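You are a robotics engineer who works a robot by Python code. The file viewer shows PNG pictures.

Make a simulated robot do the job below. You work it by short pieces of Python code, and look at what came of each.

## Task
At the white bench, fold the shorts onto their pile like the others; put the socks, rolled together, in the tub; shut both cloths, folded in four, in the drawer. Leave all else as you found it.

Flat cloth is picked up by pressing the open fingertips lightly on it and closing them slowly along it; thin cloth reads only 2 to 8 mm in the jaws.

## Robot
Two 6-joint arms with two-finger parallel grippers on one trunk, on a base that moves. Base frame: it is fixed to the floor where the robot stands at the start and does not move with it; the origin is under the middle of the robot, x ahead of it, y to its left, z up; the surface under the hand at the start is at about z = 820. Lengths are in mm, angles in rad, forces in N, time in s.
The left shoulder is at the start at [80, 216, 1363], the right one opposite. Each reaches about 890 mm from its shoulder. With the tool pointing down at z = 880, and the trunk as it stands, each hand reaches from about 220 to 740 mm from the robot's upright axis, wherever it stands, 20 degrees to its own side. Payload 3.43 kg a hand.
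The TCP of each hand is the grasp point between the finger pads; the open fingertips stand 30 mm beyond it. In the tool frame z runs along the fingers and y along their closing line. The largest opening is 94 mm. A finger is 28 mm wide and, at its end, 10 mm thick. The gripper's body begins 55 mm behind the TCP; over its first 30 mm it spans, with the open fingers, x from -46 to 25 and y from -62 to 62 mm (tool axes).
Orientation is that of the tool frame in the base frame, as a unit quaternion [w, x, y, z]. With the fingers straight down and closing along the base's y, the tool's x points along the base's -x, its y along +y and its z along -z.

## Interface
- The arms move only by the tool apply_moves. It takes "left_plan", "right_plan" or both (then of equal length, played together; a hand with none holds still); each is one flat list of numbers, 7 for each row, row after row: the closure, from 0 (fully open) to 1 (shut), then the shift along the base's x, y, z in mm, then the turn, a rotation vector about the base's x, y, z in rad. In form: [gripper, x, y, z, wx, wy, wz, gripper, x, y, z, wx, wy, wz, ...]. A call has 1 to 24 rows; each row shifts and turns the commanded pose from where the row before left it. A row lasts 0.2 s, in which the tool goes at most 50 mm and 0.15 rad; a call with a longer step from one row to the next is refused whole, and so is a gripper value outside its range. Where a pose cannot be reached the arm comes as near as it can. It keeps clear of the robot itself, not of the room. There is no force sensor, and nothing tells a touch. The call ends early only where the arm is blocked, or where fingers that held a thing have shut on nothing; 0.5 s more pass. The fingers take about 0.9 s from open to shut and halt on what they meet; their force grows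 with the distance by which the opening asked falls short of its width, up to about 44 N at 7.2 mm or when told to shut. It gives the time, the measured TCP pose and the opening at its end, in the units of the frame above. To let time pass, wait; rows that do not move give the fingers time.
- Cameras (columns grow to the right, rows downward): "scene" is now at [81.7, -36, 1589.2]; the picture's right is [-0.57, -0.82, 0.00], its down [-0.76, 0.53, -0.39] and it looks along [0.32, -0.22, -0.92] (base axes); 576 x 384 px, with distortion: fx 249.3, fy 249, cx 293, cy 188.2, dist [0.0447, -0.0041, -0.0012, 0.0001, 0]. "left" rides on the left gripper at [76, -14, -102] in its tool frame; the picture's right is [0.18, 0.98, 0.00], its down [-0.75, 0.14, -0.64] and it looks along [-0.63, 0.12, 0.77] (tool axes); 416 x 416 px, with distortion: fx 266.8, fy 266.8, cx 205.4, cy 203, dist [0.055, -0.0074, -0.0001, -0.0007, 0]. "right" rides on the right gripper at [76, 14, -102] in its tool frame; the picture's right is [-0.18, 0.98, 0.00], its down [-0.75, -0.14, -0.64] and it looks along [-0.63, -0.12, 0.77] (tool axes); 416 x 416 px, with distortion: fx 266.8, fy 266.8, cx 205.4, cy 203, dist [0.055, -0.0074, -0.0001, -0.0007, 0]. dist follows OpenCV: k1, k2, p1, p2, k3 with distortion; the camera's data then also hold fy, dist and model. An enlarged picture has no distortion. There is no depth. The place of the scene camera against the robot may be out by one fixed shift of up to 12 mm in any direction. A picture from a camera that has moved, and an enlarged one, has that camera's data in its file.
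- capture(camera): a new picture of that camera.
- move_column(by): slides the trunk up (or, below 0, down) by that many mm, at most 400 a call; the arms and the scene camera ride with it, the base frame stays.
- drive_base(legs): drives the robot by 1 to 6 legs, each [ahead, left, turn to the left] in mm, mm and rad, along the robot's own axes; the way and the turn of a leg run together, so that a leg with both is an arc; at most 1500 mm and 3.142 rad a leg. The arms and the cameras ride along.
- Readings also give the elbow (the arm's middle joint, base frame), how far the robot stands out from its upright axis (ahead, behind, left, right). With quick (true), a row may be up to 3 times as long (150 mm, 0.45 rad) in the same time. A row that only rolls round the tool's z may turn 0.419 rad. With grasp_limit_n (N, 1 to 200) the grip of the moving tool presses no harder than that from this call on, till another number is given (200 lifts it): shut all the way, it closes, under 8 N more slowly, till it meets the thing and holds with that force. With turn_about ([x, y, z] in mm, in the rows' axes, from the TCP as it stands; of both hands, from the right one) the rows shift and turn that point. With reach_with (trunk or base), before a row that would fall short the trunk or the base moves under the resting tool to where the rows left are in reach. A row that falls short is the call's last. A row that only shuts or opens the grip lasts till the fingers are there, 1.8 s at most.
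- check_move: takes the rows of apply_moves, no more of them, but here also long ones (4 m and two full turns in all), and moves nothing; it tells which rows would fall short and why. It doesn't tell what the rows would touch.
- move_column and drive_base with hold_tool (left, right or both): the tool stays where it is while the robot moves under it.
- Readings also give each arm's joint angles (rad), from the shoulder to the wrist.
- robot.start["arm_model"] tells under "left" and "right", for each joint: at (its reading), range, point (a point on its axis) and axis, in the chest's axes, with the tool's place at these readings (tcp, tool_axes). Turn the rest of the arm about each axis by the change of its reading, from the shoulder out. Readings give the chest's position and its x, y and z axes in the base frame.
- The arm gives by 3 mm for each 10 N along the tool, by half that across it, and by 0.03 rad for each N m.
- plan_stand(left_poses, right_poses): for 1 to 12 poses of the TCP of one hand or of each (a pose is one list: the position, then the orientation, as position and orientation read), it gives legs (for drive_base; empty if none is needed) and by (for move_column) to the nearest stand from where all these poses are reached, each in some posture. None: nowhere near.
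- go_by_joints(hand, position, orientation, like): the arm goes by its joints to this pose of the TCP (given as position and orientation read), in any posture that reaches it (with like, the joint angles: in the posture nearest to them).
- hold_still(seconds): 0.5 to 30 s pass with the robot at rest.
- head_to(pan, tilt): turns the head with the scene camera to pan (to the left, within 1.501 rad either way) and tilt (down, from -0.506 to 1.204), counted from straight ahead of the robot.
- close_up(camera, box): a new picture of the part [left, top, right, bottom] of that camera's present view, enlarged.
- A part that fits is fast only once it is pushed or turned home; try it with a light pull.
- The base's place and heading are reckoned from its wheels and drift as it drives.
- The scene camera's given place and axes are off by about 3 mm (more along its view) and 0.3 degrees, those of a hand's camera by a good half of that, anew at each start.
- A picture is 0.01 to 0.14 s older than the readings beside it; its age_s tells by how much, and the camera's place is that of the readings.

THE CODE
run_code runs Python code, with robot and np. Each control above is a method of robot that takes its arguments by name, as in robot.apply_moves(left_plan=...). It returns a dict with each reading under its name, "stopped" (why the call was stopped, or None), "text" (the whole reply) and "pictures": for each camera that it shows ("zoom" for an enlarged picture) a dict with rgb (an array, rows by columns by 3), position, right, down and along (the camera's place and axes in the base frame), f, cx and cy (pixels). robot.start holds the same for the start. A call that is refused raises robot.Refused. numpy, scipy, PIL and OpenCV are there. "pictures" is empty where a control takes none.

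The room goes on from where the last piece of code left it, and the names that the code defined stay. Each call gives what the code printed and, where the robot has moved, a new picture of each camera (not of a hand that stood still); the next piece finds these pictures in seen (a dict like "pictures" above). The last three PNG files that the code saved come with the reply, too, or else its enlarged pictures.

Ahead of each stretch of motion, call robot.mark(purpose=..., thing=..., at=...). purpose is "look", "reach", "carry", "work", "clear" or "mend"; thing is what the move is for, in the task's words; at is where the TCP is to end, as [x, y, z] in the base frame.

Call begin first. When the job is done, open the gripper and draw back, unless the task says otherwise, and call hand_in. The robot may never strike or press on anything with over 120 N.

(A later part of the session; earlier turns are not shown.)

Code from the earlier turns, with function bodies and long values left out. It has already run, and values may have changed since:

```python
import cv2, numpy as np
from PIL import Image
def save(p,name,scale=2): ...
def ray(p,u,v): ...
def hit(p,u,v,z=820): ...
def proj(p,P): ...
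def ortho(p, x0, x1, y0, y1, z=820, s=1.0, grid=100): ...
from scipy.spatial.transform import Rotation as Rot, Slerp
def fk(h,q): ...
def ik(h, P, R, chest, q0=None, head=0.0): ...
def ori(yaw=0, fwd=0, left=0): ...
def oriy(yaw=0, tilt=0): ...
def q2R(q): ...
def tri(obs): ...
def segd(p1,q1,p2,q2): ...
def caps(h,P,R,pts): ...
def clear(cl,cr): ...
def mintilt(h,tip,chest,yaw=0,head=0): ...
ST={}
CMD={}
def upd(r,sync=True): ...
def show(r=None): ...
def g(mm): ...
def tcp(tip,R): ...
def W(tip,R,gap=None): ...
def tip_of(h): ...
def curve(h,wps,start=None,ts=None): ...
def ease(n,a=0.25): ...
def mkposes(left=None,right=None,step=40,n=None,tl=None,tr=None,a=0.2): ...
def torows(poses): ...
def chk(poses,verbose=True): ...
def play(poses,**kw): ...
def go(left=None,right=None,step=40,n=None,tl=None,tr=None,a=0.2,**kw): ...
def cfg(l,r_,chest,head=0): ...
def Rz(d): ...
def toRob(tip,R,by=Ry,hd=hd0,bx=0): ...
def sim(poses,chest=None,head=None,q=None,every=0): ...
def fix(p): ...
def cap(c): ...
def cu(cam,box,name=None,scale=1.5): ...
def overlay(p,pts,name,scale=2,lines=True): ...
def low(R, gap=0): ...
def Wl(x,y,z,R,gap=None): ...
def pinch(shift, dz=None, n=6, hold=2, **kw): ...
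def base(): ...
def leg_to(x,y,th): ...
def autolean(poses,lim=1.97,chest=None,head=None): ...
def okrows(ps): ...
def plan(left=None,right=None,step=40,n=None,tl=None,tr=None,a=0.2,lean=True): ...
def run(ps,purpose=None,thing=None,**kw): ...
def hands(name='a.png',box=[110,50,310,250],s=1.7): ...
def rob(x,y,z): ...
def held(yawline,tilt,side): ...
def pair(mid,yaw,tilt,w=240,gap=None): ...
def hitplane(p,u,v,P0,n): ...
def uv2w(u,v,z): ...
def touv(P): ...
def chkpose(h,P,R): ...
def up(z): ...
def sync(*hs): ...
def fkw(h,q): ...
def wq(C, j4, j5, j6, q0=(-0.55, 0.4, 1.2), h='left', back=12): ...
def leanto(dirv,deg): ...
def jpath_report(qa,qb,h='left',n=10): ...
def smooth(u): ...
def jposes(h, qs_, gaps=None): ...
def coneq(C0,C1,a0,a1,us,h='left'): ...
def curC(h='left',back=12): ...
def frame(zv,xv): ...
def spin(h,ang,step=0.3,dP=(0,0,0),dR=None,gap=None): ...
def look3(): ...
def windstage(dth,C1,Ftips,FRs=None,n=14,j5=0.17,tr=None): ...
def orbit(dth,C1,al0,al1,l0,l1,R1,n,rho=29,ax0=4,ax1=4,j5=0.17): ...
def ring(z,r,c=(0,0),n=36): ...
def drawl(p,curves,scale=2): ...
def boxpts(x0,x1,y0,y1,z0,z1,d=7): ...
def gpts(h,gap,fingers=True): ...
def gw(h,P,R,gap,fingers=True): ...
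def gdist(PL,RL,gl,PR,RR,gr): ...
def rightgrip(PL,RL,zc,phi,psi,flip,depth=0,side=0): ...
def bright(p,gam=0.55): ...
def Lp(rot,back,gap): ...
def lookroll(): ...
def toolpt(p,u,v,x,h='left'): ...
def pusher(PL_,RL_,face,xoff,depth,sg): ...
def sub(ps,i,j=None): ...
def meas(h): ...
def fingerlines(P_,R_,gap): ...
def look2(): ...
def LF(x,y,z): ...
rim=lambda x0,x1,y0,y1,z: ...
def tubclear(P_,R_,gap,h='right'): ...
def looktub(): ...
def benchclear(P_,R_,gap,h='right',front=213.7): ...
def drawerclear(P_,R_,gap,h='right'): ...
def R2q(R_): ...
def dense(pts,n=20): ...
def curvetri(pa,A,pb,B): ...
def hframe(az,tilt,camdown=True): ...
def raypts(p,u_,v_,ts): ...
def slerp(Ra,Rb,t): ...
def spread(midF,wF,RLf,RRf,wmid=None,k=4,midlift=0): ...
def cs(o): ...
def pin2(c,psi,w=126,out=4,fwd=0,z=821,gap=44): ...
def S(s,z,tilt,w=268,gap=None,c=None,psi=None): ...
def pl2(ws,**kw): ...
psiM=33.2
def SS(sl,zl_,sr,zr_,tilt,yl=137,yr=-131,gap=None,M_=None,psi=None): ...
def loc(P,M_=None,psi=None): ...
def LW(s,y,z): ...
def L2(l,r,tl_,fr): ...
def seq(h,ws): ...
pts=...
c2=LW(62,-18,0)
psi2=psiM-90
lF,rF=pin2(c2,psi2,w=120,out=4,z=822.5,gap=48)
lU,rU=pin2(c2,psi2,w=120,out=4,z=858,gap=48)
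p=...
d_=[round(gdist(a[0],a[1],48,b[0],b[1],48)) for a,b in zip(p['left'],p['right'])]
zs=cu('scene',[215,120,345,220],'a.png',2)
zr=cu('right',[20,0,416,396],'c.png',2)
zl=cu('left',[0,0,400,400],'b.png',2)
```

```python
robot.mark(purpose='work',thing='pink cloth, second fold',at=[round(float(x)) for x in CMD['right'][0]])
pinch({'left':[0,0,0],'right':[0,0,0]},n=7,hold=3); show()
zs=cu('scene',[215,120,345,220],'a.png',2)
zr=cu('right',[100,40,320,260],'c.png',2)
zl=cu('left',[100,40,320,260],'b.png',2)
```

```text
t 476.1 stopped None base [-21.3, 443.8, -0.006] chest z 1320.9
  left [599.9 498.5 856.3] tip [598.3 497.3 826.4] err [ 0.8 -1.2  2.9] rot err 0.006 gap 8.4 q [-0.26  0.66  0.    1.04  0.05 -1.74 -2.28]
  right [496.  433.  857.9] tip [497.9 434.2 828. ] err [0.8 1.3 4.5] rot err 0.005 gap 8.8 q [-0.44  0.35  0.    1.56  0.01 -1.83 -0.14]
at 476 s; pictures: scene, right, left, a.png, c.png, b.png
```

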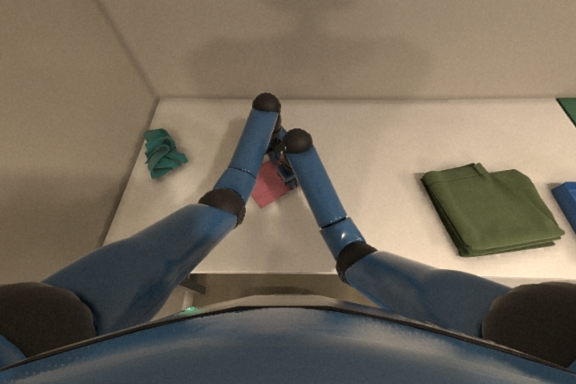

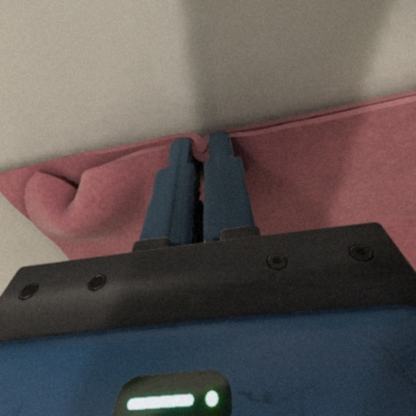

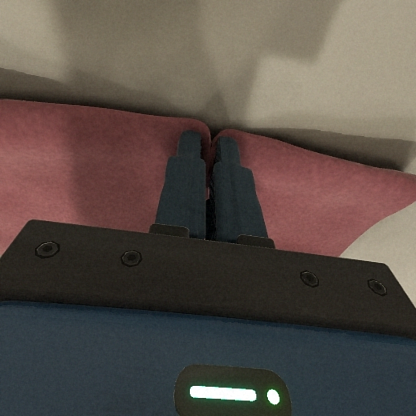

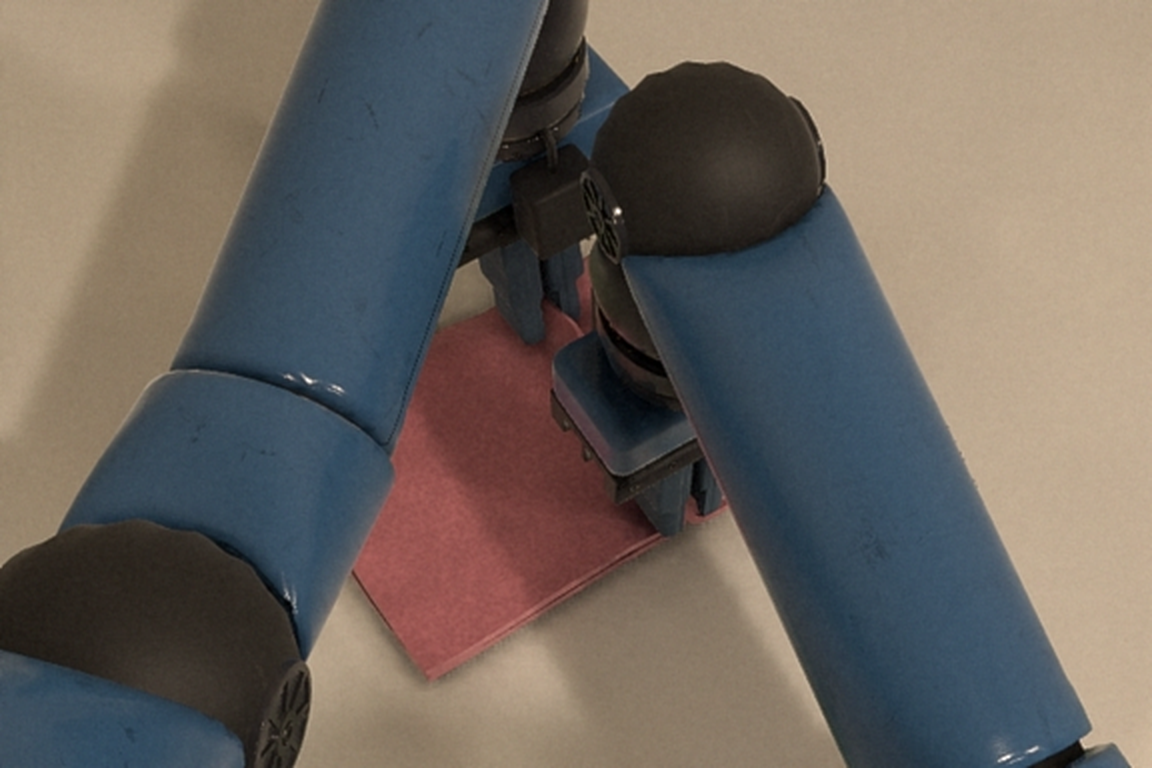

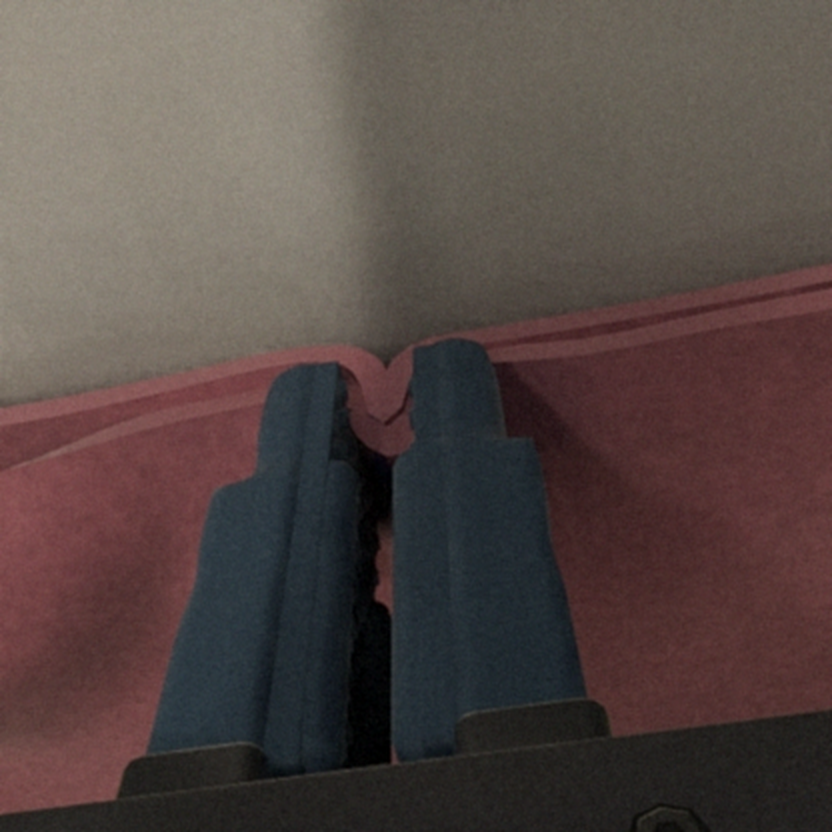

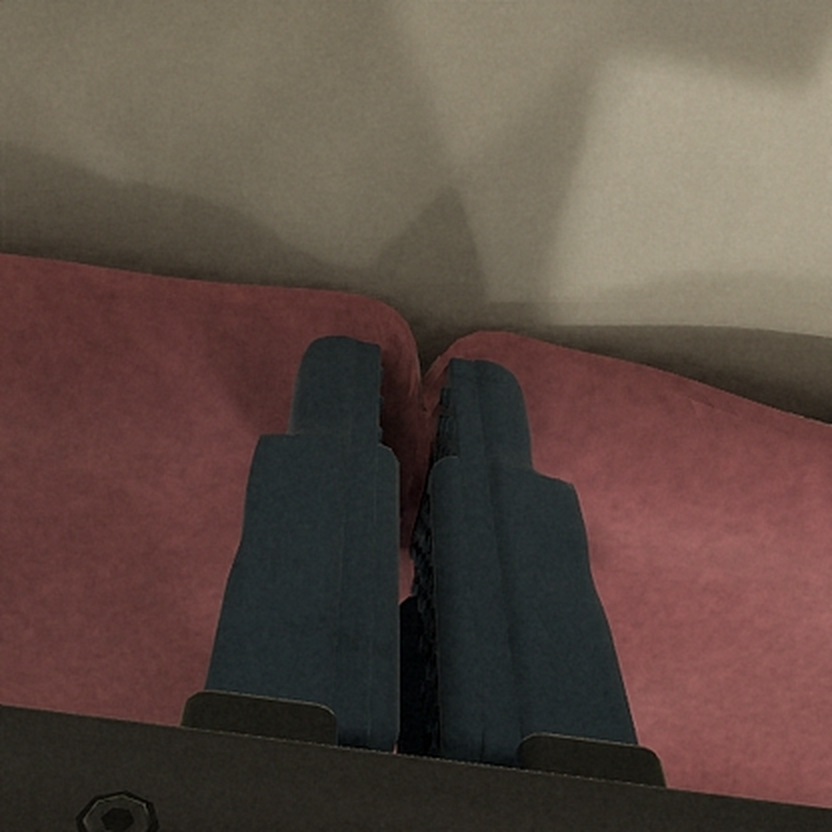

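```python
def H2(c,psi,fwd,w=121,out=4,gap=None):
    d=Rz(psi)@np.array([0,w/2,0]); c=np.array(c,float)
    Rl=Rot.from_rotvec(np.radians([0,-fwd,0])).as_matrix()
    return W(c+d,Rz(psi)@Rl@ori(-90,0,-out),gap),W(c-d,Rz(psi)@Rl@ori(90,0,out),gap)
print(c2.round())
ws=[H2(c2+up(870),psi2,3,120),H2(c2+np.array([6,-4,935]),psi2+10,17),H2([560,455,1000],-26,29),H2([545,445,1040],0,35)]
ts=[0.16,0.42,0.72,1]
p=pl2(ws,tl=ts,tr=ts,step=24,lean=False)
sim(p,every=2); chk(p)
print([round(np.linalg.norm((a[0]+30*a[1][:,2])-(b[0]+30*b[1][:,2]))) for a,b in zip(p['left'],p['right'])])
```

```text
[547. 466.   0.]
0 [0.0, 0.0] 25 [-0.26  0.66  1.04  0.05 -1.74 -2.29] [-0.44  0.35  1.55  0.01 -1.83 -0.14]
2 [0.0, 0.0] 24 [-0.25  0.65  1.1   0.06 -1.78 -2.29] [-0.45  0.35  1.59 -0.01 -1.87 -0.14]
4 [0.0, 0.0] 23 [-0.24  0.64  1.19  0.09 -1.85 -2.29] [-0.47  0.37  1.64 -0.04 -1.94 -0.14]
6 [0.0, 0.0] 26 [-0.22  0.6   1.35  0.15 -1.88 -2.23] [-0.5   0.39  1.71 -0.14 -2.   -0.22]
7 [0.0, 2.0] 30 [-0.2   0.58  1.43  0.18 -1.89 -2.19] [-0.52  0.39  1.74 -0.2  -2.01 -0.27]
8 [0.0, 4.7] 34 [-0.19  0.56  1.5   0.21 -1.9  -2.15] [-0.53  0.39  1.77 -0.25 -2.01 -0.33]
9 [0.0, 6.5] 38 [-0.18  0.54  1.56  0.24 -1.89 -2.12] [-0.54  0.4   1.79 -0.31 -2.01 -0.38]
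10 [0.0, 6.0] 43 [-0.17  0.52  1.63  0.25 -1.89 -2.05] [-0.55  0.4   1.83 -0.34 -2.01 -0.47]
11 [0.0, 4.7] 45 [-0.17  0.51  1.69  0.25 -1.89 -1.98] [-0.55  0.4   1.86 -0.36 -2.01 -0.55]
12 [0.0, 2.7] 45 [-0.17  0.49  1.76  0.24 -1.89 -1.92] [-0.54  0.4   1.89 -0.38 -2.01 -0.64]
14 [0.0, 0.0] 45 [-0.18  0.45  1.88  0.22 -1.87 -1.78] [-0.53  0.41  1.95 -0.4  -1.99 -0.81]
16 [0.0, 0.0] 45 [-0.22  0.42  1.99  0.12 -1.87 -1.62] [-0.5   0.39  2.03 -0.35 -1.96 -0.98]
18 [0.0, 0.0] 44 [-0.28  0.38  2.09 -0.01 -1.89 -1.46] [-0.44  0.38  2.1  -0.26 -1.93 -1.16]
20 [0.0, 0.0] 45 [-0.34  0.36  2.15 -0.11 -1.91 -1.36] [-0.41  0.37  2.14 -0.19 -1.92 -1.27]
22 [0.0, 0.0] 45 [-0.36  0.36  2.17 -0.15 -1.92 -1.32] [-0.39  0.37  2.15 -0.16 -1.91 -1.31]
rows 23 worst ik err 6.5 min clearance 23 lowest elbow 993
check: 23 rows; right hand would fall short: row 9, 11 (row 9: joint 5 at its end (1 is at the shoulder); short by 15.0 mm and 0.052 rad; another posture of the arm reaches the last pose; with reach_with the robot looks for a place from which the rows are in reach)
[120, 120, 120, 120, 120, 120, 120, 120, 121, 121, 121, 121, 121, 121, 121, 121, 121, 120, 120, 120, 121, 121, 121]
at 476 s; pictures: scene
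```

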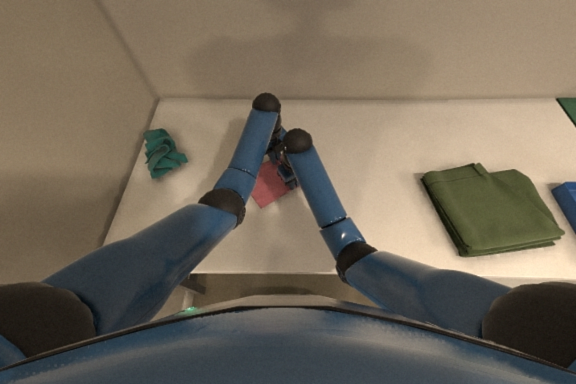

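```python
ws=[H2(c2+up(868),psi2+1,4,120),H2(c2+np.array([8,-6,928]),psi2+14,19),H2([560,450,992],-22,30),H2([540,445,1040],0,36)]
p=pl2(ws,tl=ts,tr=ts,step=24,lean=True)
print([round(gdist(a[0],a[1],9,b[0],b[1],9)) for a,b in zip(p['left'],p['right'])])
run(p,'work','pink cloth, second fold')
zs=cu('scene',[215,60,365,220],'a.png',2)
zr=cu('right',[116,0,416,300],'c.png',2)
zl=cu('left',[0,0,300,300],'b.png',2)
```

```text
[24, 24, 24, 24, 24, 24, 27, 27, 27, 28, 27, 25, 24, 25, 25, 26, 25, 25, 25, 25, 25, 25]
rows 22 worst ik err 0 min clearance 24 lowest elbow 991
check: 22 rows; every row is in reach
t 480.9 stopped None base [-21.3, 443.8, -0.006] chest z 1320.9
  left [ 523.5  507.3 1063.6] tip [ 541.   505.2 1039.3] err [ 1.1 -0.3 -0.6] rot err 0.007 gap 6.7 q [-0.37  0.34  0.    2.19 -0.16 -1.91 -1.32]
  right [ 522.5  384.  1063.5] tip [ 540.1  386.  1039.3] err [ 0.1  1.6 -0.7] rot err 0.003 gap 7.3 q [-0.41  0.35  0.    2.18 -0.18 -1.9  -1.3 ]
at 482 s; pictures: scene, right, left, a.png, c.png, b.png
```

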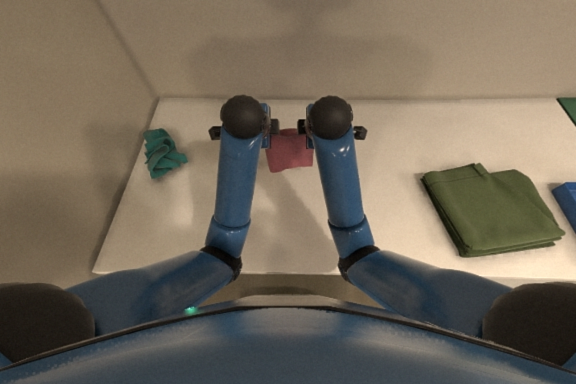

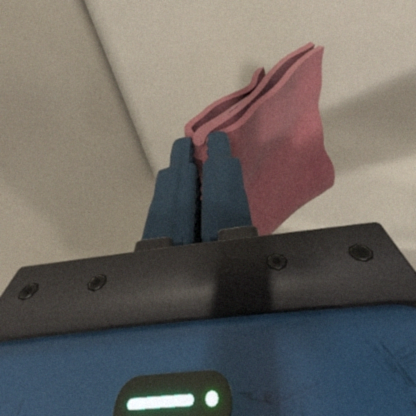

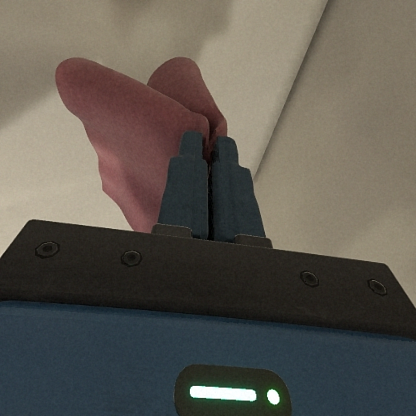

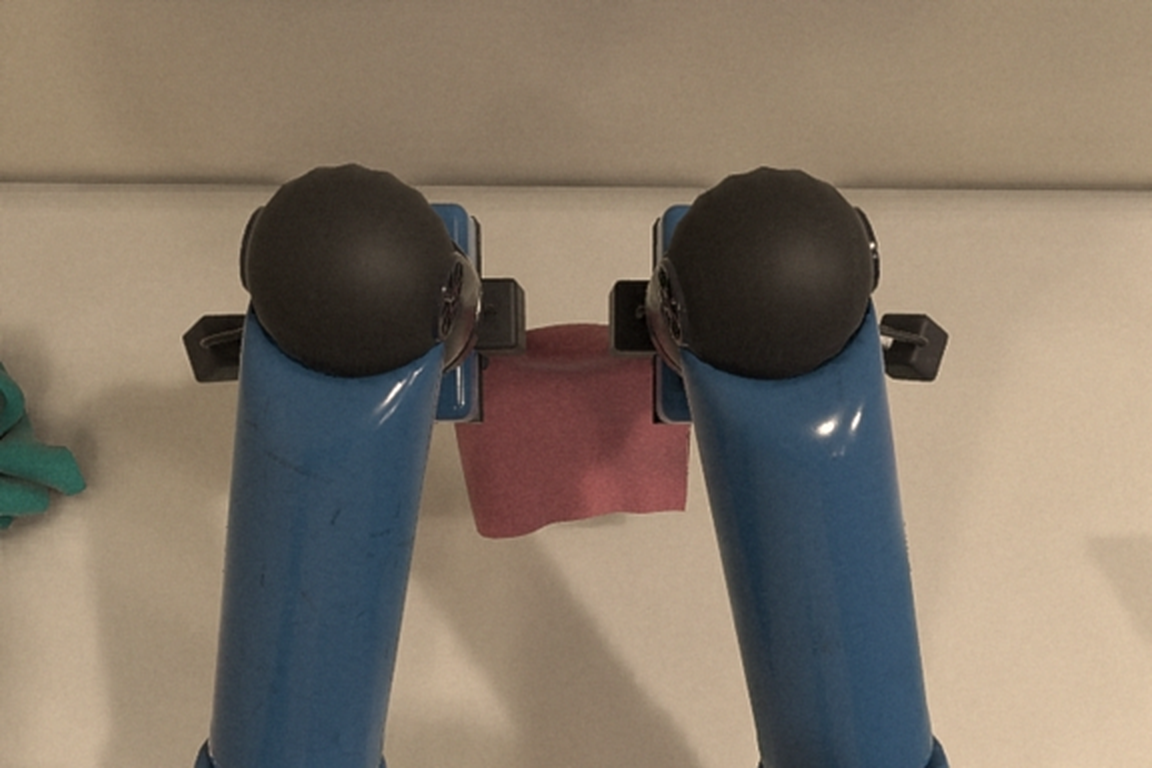

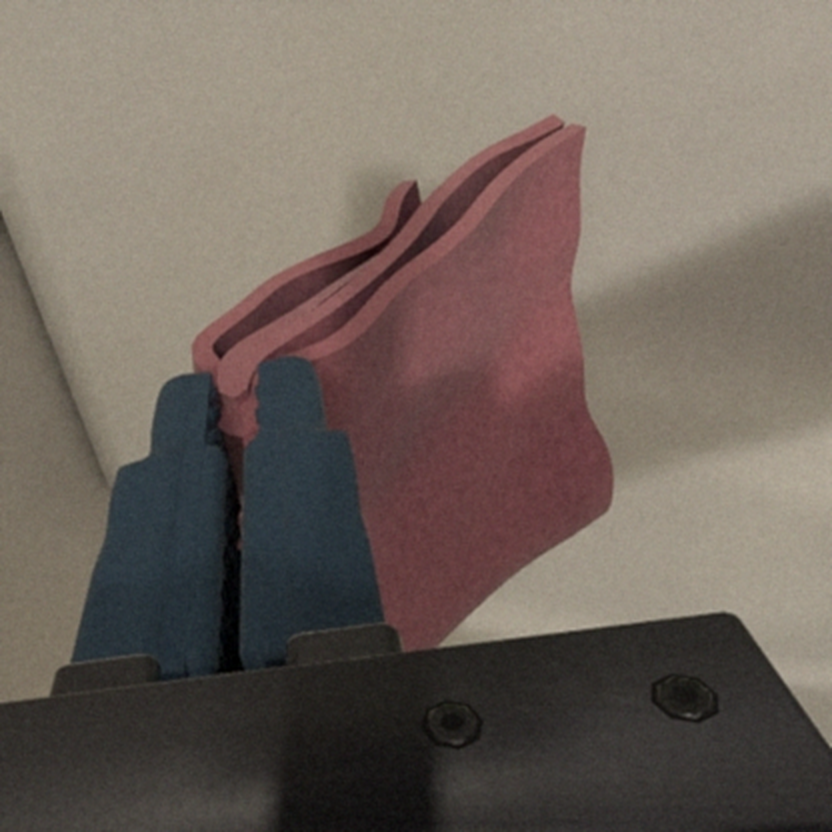

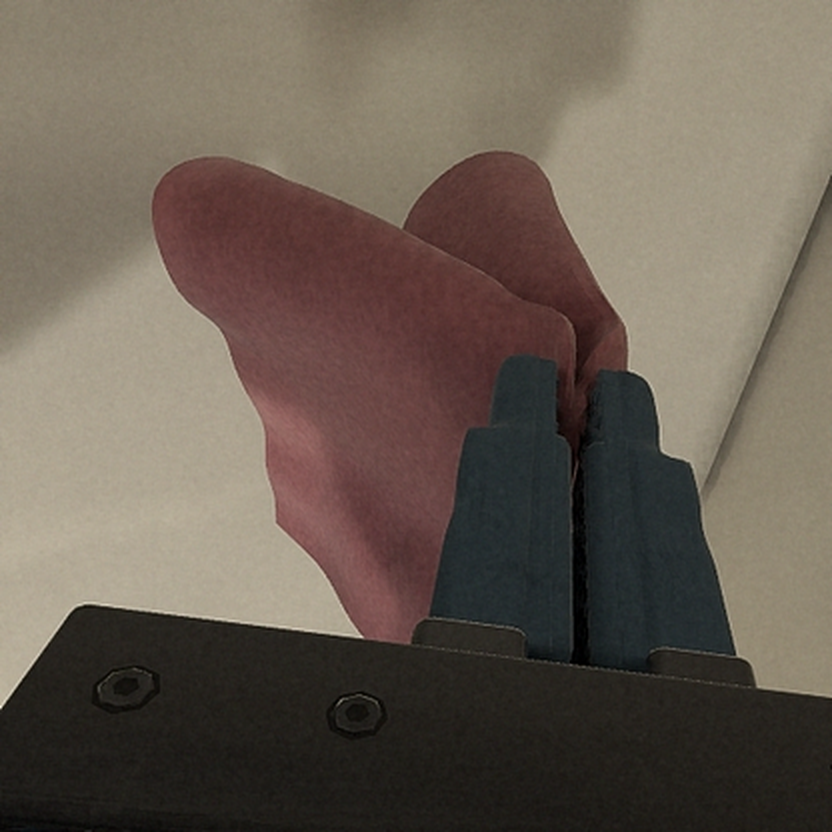

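```python
st=robot.start['pictures']['scene']; save(st,'a.png',2)
import os,glob
print(sorted(glob.glob('*.png')))
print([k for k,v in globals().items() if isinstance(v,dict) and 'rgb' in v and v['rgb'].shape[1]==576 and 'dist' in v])
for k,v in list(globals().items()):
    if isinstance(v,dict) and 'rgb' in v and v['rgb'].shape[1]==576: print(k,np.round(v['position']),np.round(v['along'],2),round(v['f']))
print(tri([(zs,490/2,537/2),(zl,170/2,190/2)]), tri([(zs,686/2,512/2),(zr,585/2,127/2)]))
```

```text
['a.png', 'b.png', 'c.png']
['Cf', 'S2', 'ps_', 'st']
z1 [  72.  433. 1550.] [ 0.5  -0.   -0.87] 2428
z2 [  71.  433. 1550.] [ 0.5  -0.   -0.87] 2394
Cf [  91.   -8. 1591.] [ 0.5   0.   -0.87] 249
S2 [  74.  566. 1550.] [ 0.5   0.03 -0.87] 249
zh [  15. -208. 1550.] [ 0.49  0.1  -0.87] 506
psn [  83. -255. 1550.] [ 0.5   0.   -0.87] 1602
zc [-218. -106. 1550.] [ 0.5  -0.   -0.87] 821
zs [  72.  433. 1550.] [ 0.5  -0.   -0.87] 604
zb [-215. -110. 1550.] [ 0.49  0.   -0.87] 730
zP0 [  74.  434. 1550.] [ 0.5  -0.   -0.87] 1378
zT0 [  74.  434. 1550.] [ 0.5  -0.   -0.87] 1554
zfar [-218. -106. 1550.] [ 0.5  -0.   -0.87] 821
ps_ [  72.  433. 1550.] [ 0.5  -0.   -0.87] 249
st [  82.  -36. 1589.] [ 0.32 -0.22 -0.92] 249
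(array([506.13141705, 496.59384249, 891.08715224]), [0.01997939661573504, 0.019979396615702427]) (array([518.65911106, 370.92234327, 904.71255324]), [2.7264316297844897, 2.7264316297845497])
at 482 s; pictures: a.png
```

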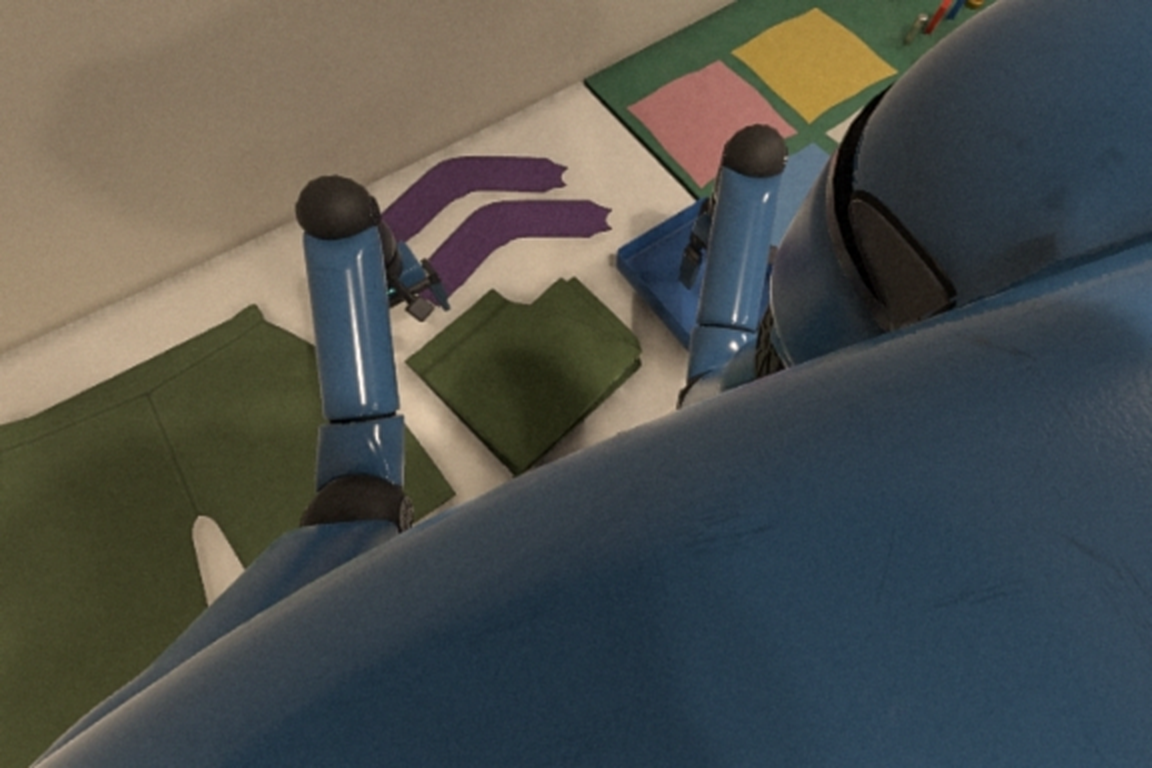

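```python
robot.mark(purpose='look',thing='way to the drawer',at=[round(float(x)) for x in CMD['right'][0]])
r=robot.head_to(pan=-1.5,tilt=0.55); upd(r)
pc=cap('scene')
Image.fromarray(drawl(pc,[[[-720,-650,0],[-720,300,0],[0,300,0],[0,-650,0],[-720,-650,0]]],2)).save('a.png')
```

```text
at 484 s; pictures: scene, a.png
```

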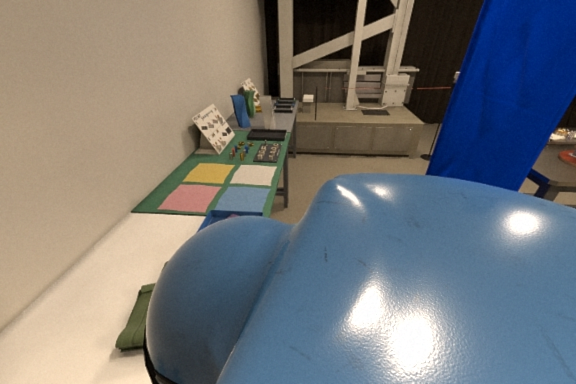

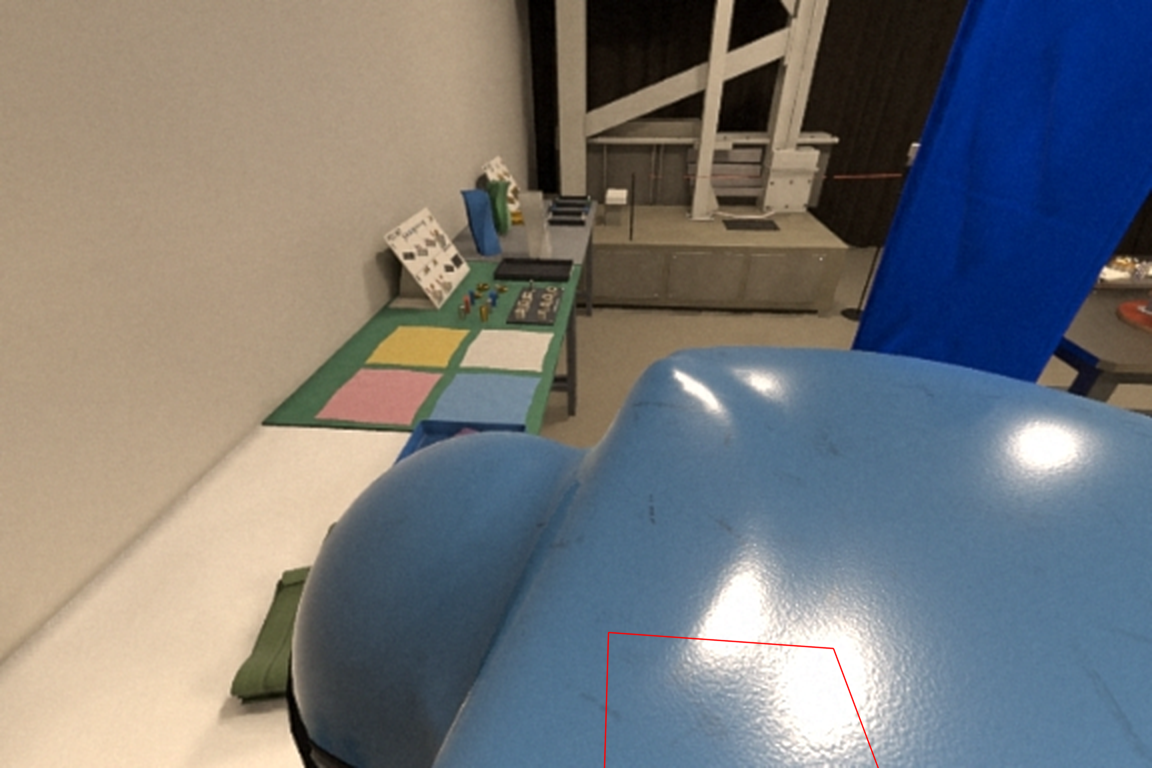

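```python
robot.mark(purpose='carry',thing='pink cloth to the drawer',at=[196,-300,1063])
r=robot.head_to(pan=0,tilt=1.05); upd(r)
r=robot.drive_base(legs=[[-300,-150,0],[-40,-596,0]]); upd(r); show()
chest=np.array(ST['chest position']); hd=base()[2]
zs=cu('scene',[150,100,430,290],'a.png',2)
```

```text
t 492.4 stopped None base [-357.6, -300.7, -0.004] chest z 1320.9
  left [ 184.2 -238.1 1063.3] tip [ 201.7 -240.2 1039. ] err [0. 0. 0.] rot err 0.0 gap 6.7 q [-0.37  0.34  0.    2.19 -0.16 -1.91 -1.32]
  right [ 183.3 -361.4 1063.5] tip [ 200.9 -359.4 1039.3] err [0. 0. 0.] rot err 0.0 gap 7.3 q [-0.41  0.35  0.    2.17 -0.18 -1.9  -1.3 ]
at 493 s; pictures: scene, right, left, a.png
```

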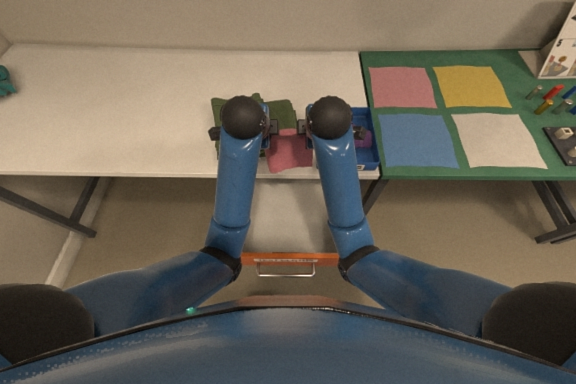

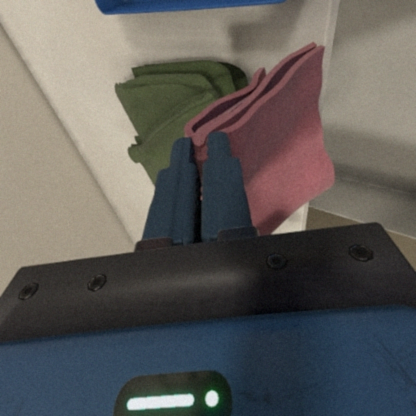

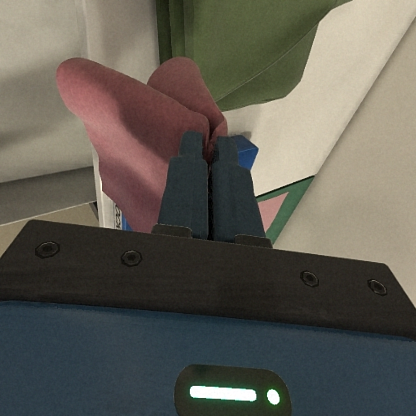

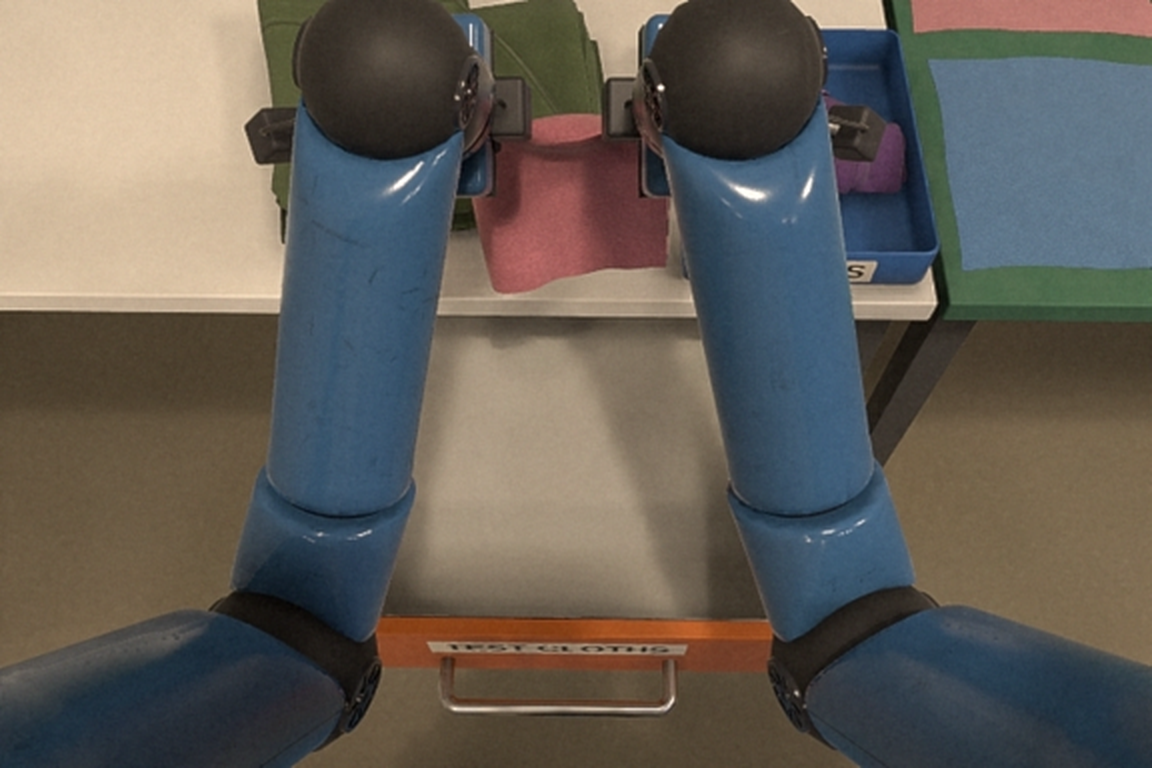

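```python
for n_,u,v,z in(('bench top edge L',100,296,820),('bench top edge R',900,307,820),('bench under L',100,311,788),('front in L',390,616,787),('front in R',760,620,787),('handle L',447,710,718),('handle R',670,712,718),('handle mid',560,713,718)): print(n_,hit(zs,u/2,v/2,z).round(1))
pl_=cap('left'); pr_=cap('right')
box=lambda x0,x1,y0,y1,z:[[x0,y0,z],[x1,y0,z],[x1,y1,z],[x0,y1,z],[x0,y0,z]]
def dens(c,n=12): return np.concatenate([np.linspace(c[i],c[i+1],n) for i in range(len(c)-1)])
cv_=[dens(box(-57,207,-78,-505,690)),dens(box(-57,207,-78,-505,785)),dens([[207,100,820],[207,-600,820]])]
Image.fromarray(drawl(pl_,cv_)).save('b.png'); Image.fromarray(drawl(pr_,cv_)).save('c.png'); Image.fromarray(drawl(zs,cv_)).save('a.png')
```

```text
bench top edge L [212.9 104.4 820. ]
bench top edge R [ 197.2 -582.1  820. ]
bench under L [218. 119. 788.]
front in L [ -56.4 -163.8  787. ]
front in R [ -61.2 -443.7  787. ]
handle L [-112.1 -202.1  718. ]
handle R [-114.8 -378.   718. ]
handle mid [-115.  -291.3  718. ]
at 493 s; pictures: b.png, c.png, a.png
```

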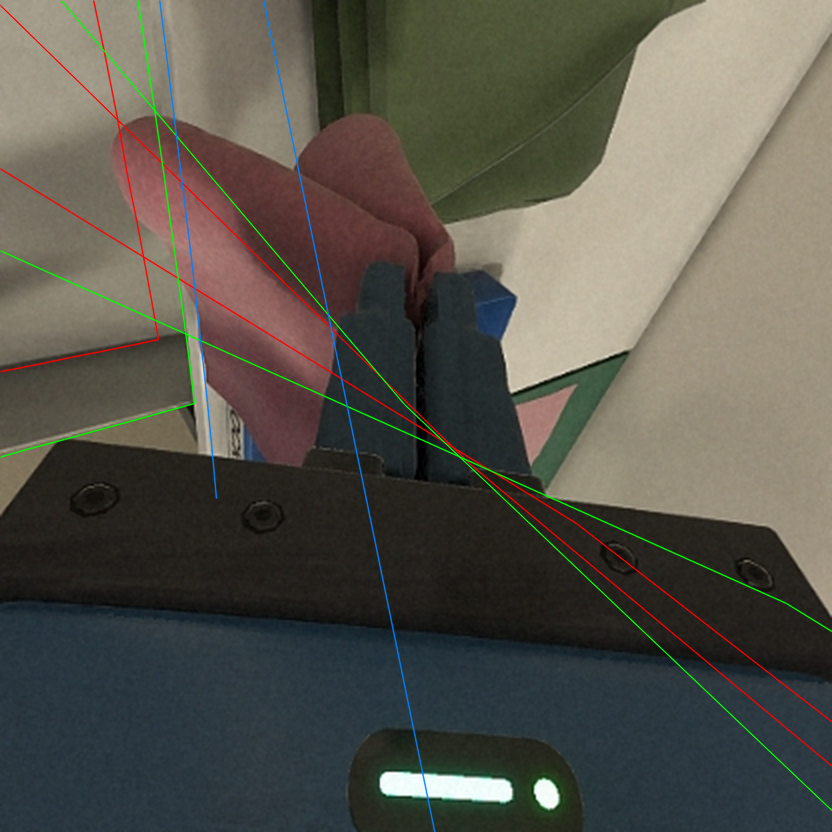

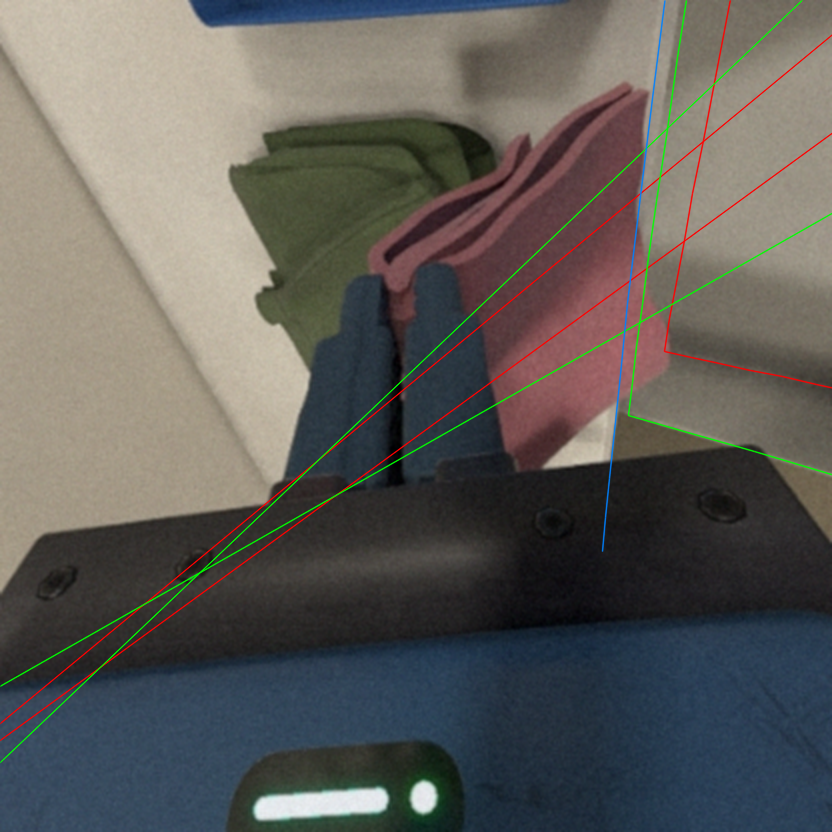

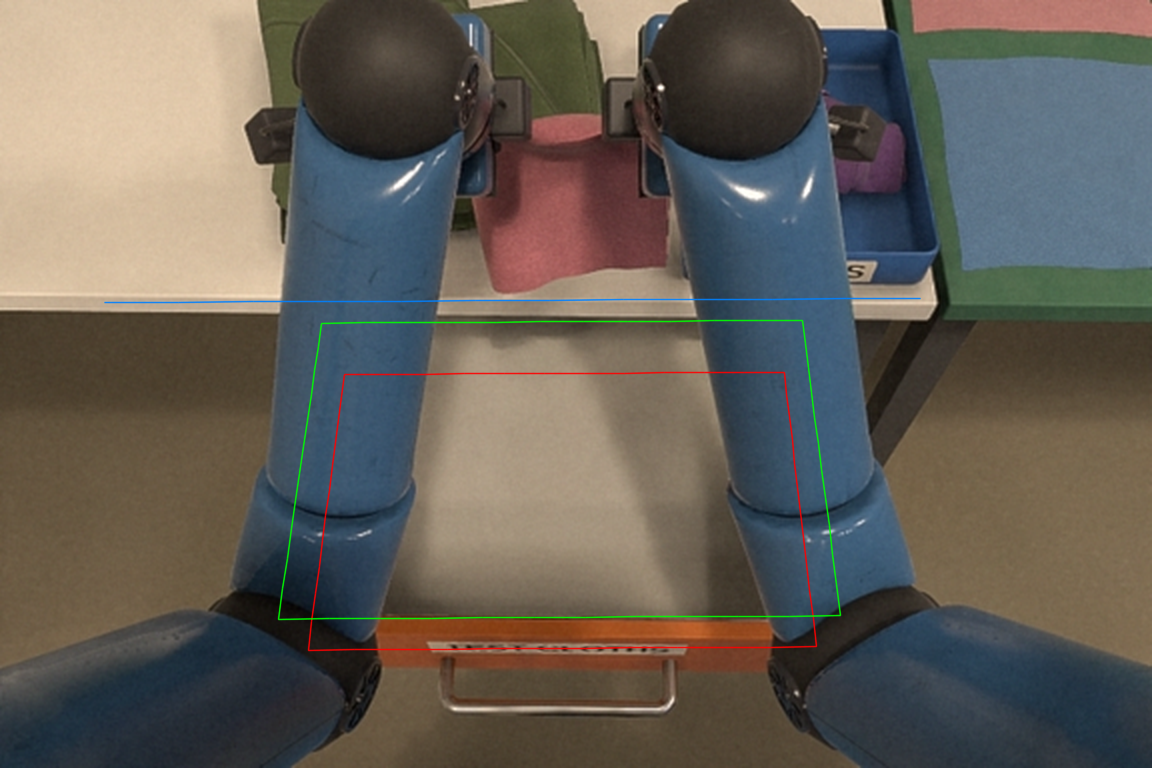

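```python
yP=-388
ws=[H2([150,-325,1015],-0.5,34),H2([125,-362,960],-1,30),H2([135,-384,900],-1,26),H2([166,yP,856],-1,25),H2([171,yP,825],-1,25)]
p=pl2(ws,step=26)
run(p,'carry','pink cloth into the drawer')
zr=cu('right',[116,0,416,300],'c.png',2)
zl=cu('left',[0,0,300,300],'b.png',2)
```

```text
rows 14 worst ik err 0 min clearance 43 lowest elbow 959
check: 14 rows; every row is in reach
t 496.4 stopped None base [-357.6, -300.6, -0.004] chest z 1320.9
  left [ 159.7 -325.   852.5] tip [ 172.5 -327.5  825.5] err [0.3 0.2 0.4] rot err 0.01 gap 6.5 q [-0.56  0.18  0.    1.72 -0.16 -1.47 -1.06]
  right [ 156.9 -449.1  852.2] tip [ 169.6 -447.1  825.1] err [-0.4  1.3  0.1] rot err 0.004 gap 7.3 q [-0.17  0.02  0.    1.92 -0.   -1.49 -1.41]
at 497 s; pictures: scene, right, left, c.png, b.png
```

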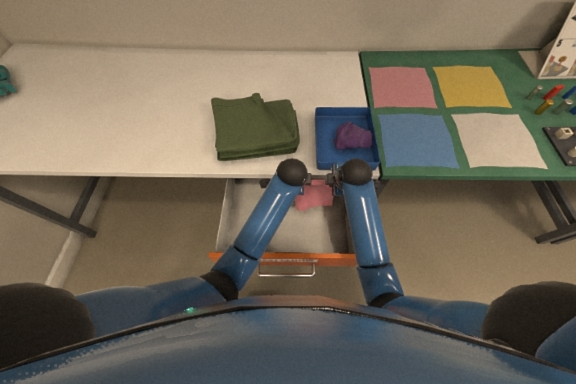

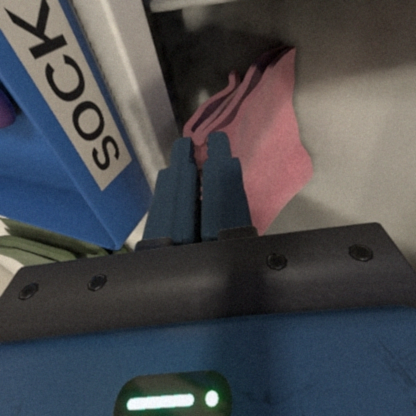

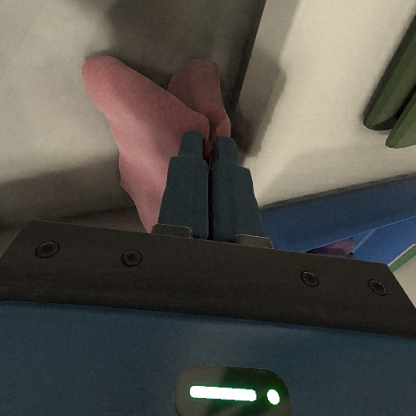

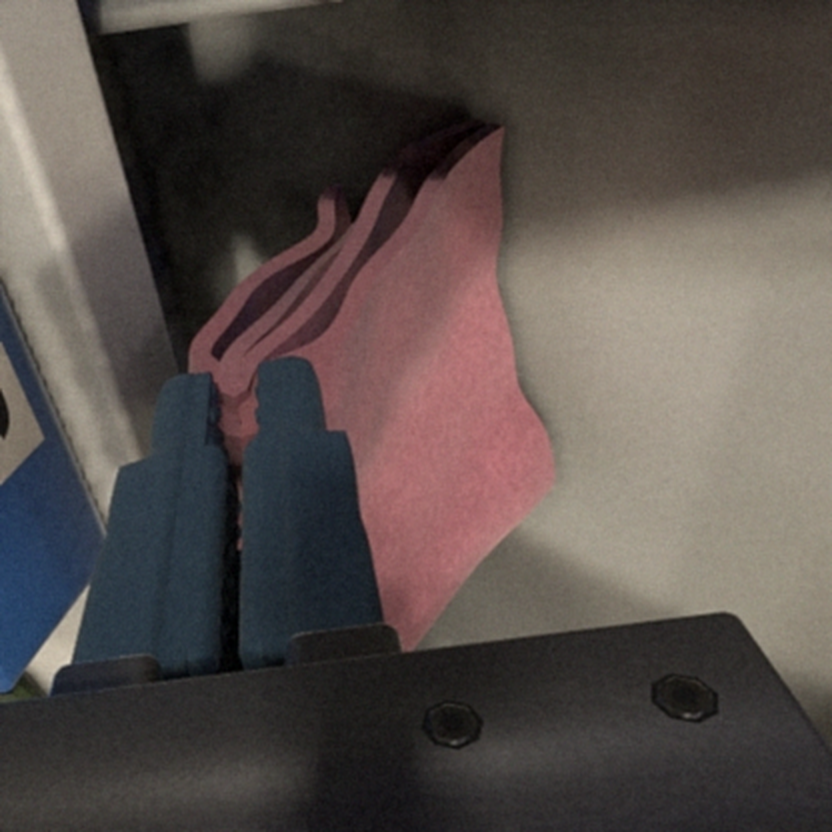

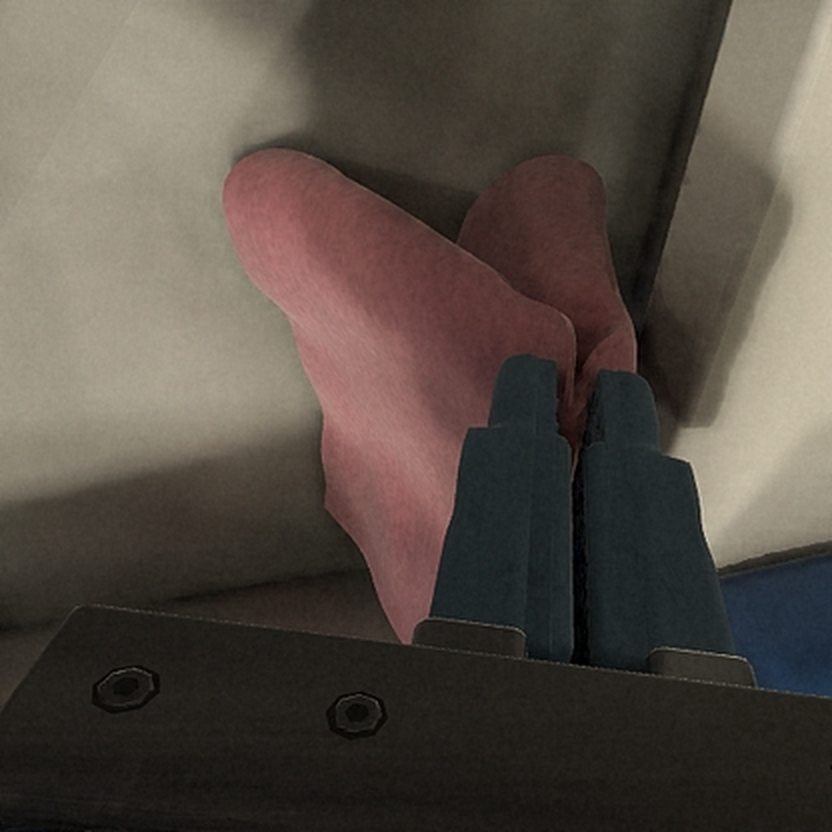

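```python
print(hit(zr,500/2,127/2,692).round(),hit(zl,245/2,170/2,692).round(),hit(zl,540/2,160/2,692).round())
ws=[H2([135,yP,819],-1,23),H2([90,yP,799],-1,19),H2([60,yP,772],-1,15)]
p=pl2(ws,step=18)
run(p,'carry','pink cloth into the drawer')
zr=cu('right',[0,0,416,416],'c.png',2)
zl=cu('left',[0,0,416,416],'b.png',2)
```

```text
[ 148. -459.  692.] [ 132. -327.  692.] [ 223. -322.  692.]
rows 9 worst ik err 0 min clearance 45 lowest elbow 957
check: 9 rows; every row is in reach
t 498.9 stopped None base [-357.6, -300.6, -0.004] chest z 1320.9
  left [  53.6 -325.5  802. ] tip [  61.6 -327.9  773.2] err [ 0.3 -0.2  1.1] rot err 0.012 gap 6.5 q [-0.67  0.    0.    1.81 -0.1  -1.55 -0.94]
  right [  51.2 -449.2  801.4] tip [  59.1 -447.1  772.5] err [0.  1.2 0.5] rot err 0.008 gap 7.1 q [-0.21 -0.2   0.    2.01  0.01 -1.54 -1.37]
at 499 s; pictures: scene, right, left, c.png, b.png
```

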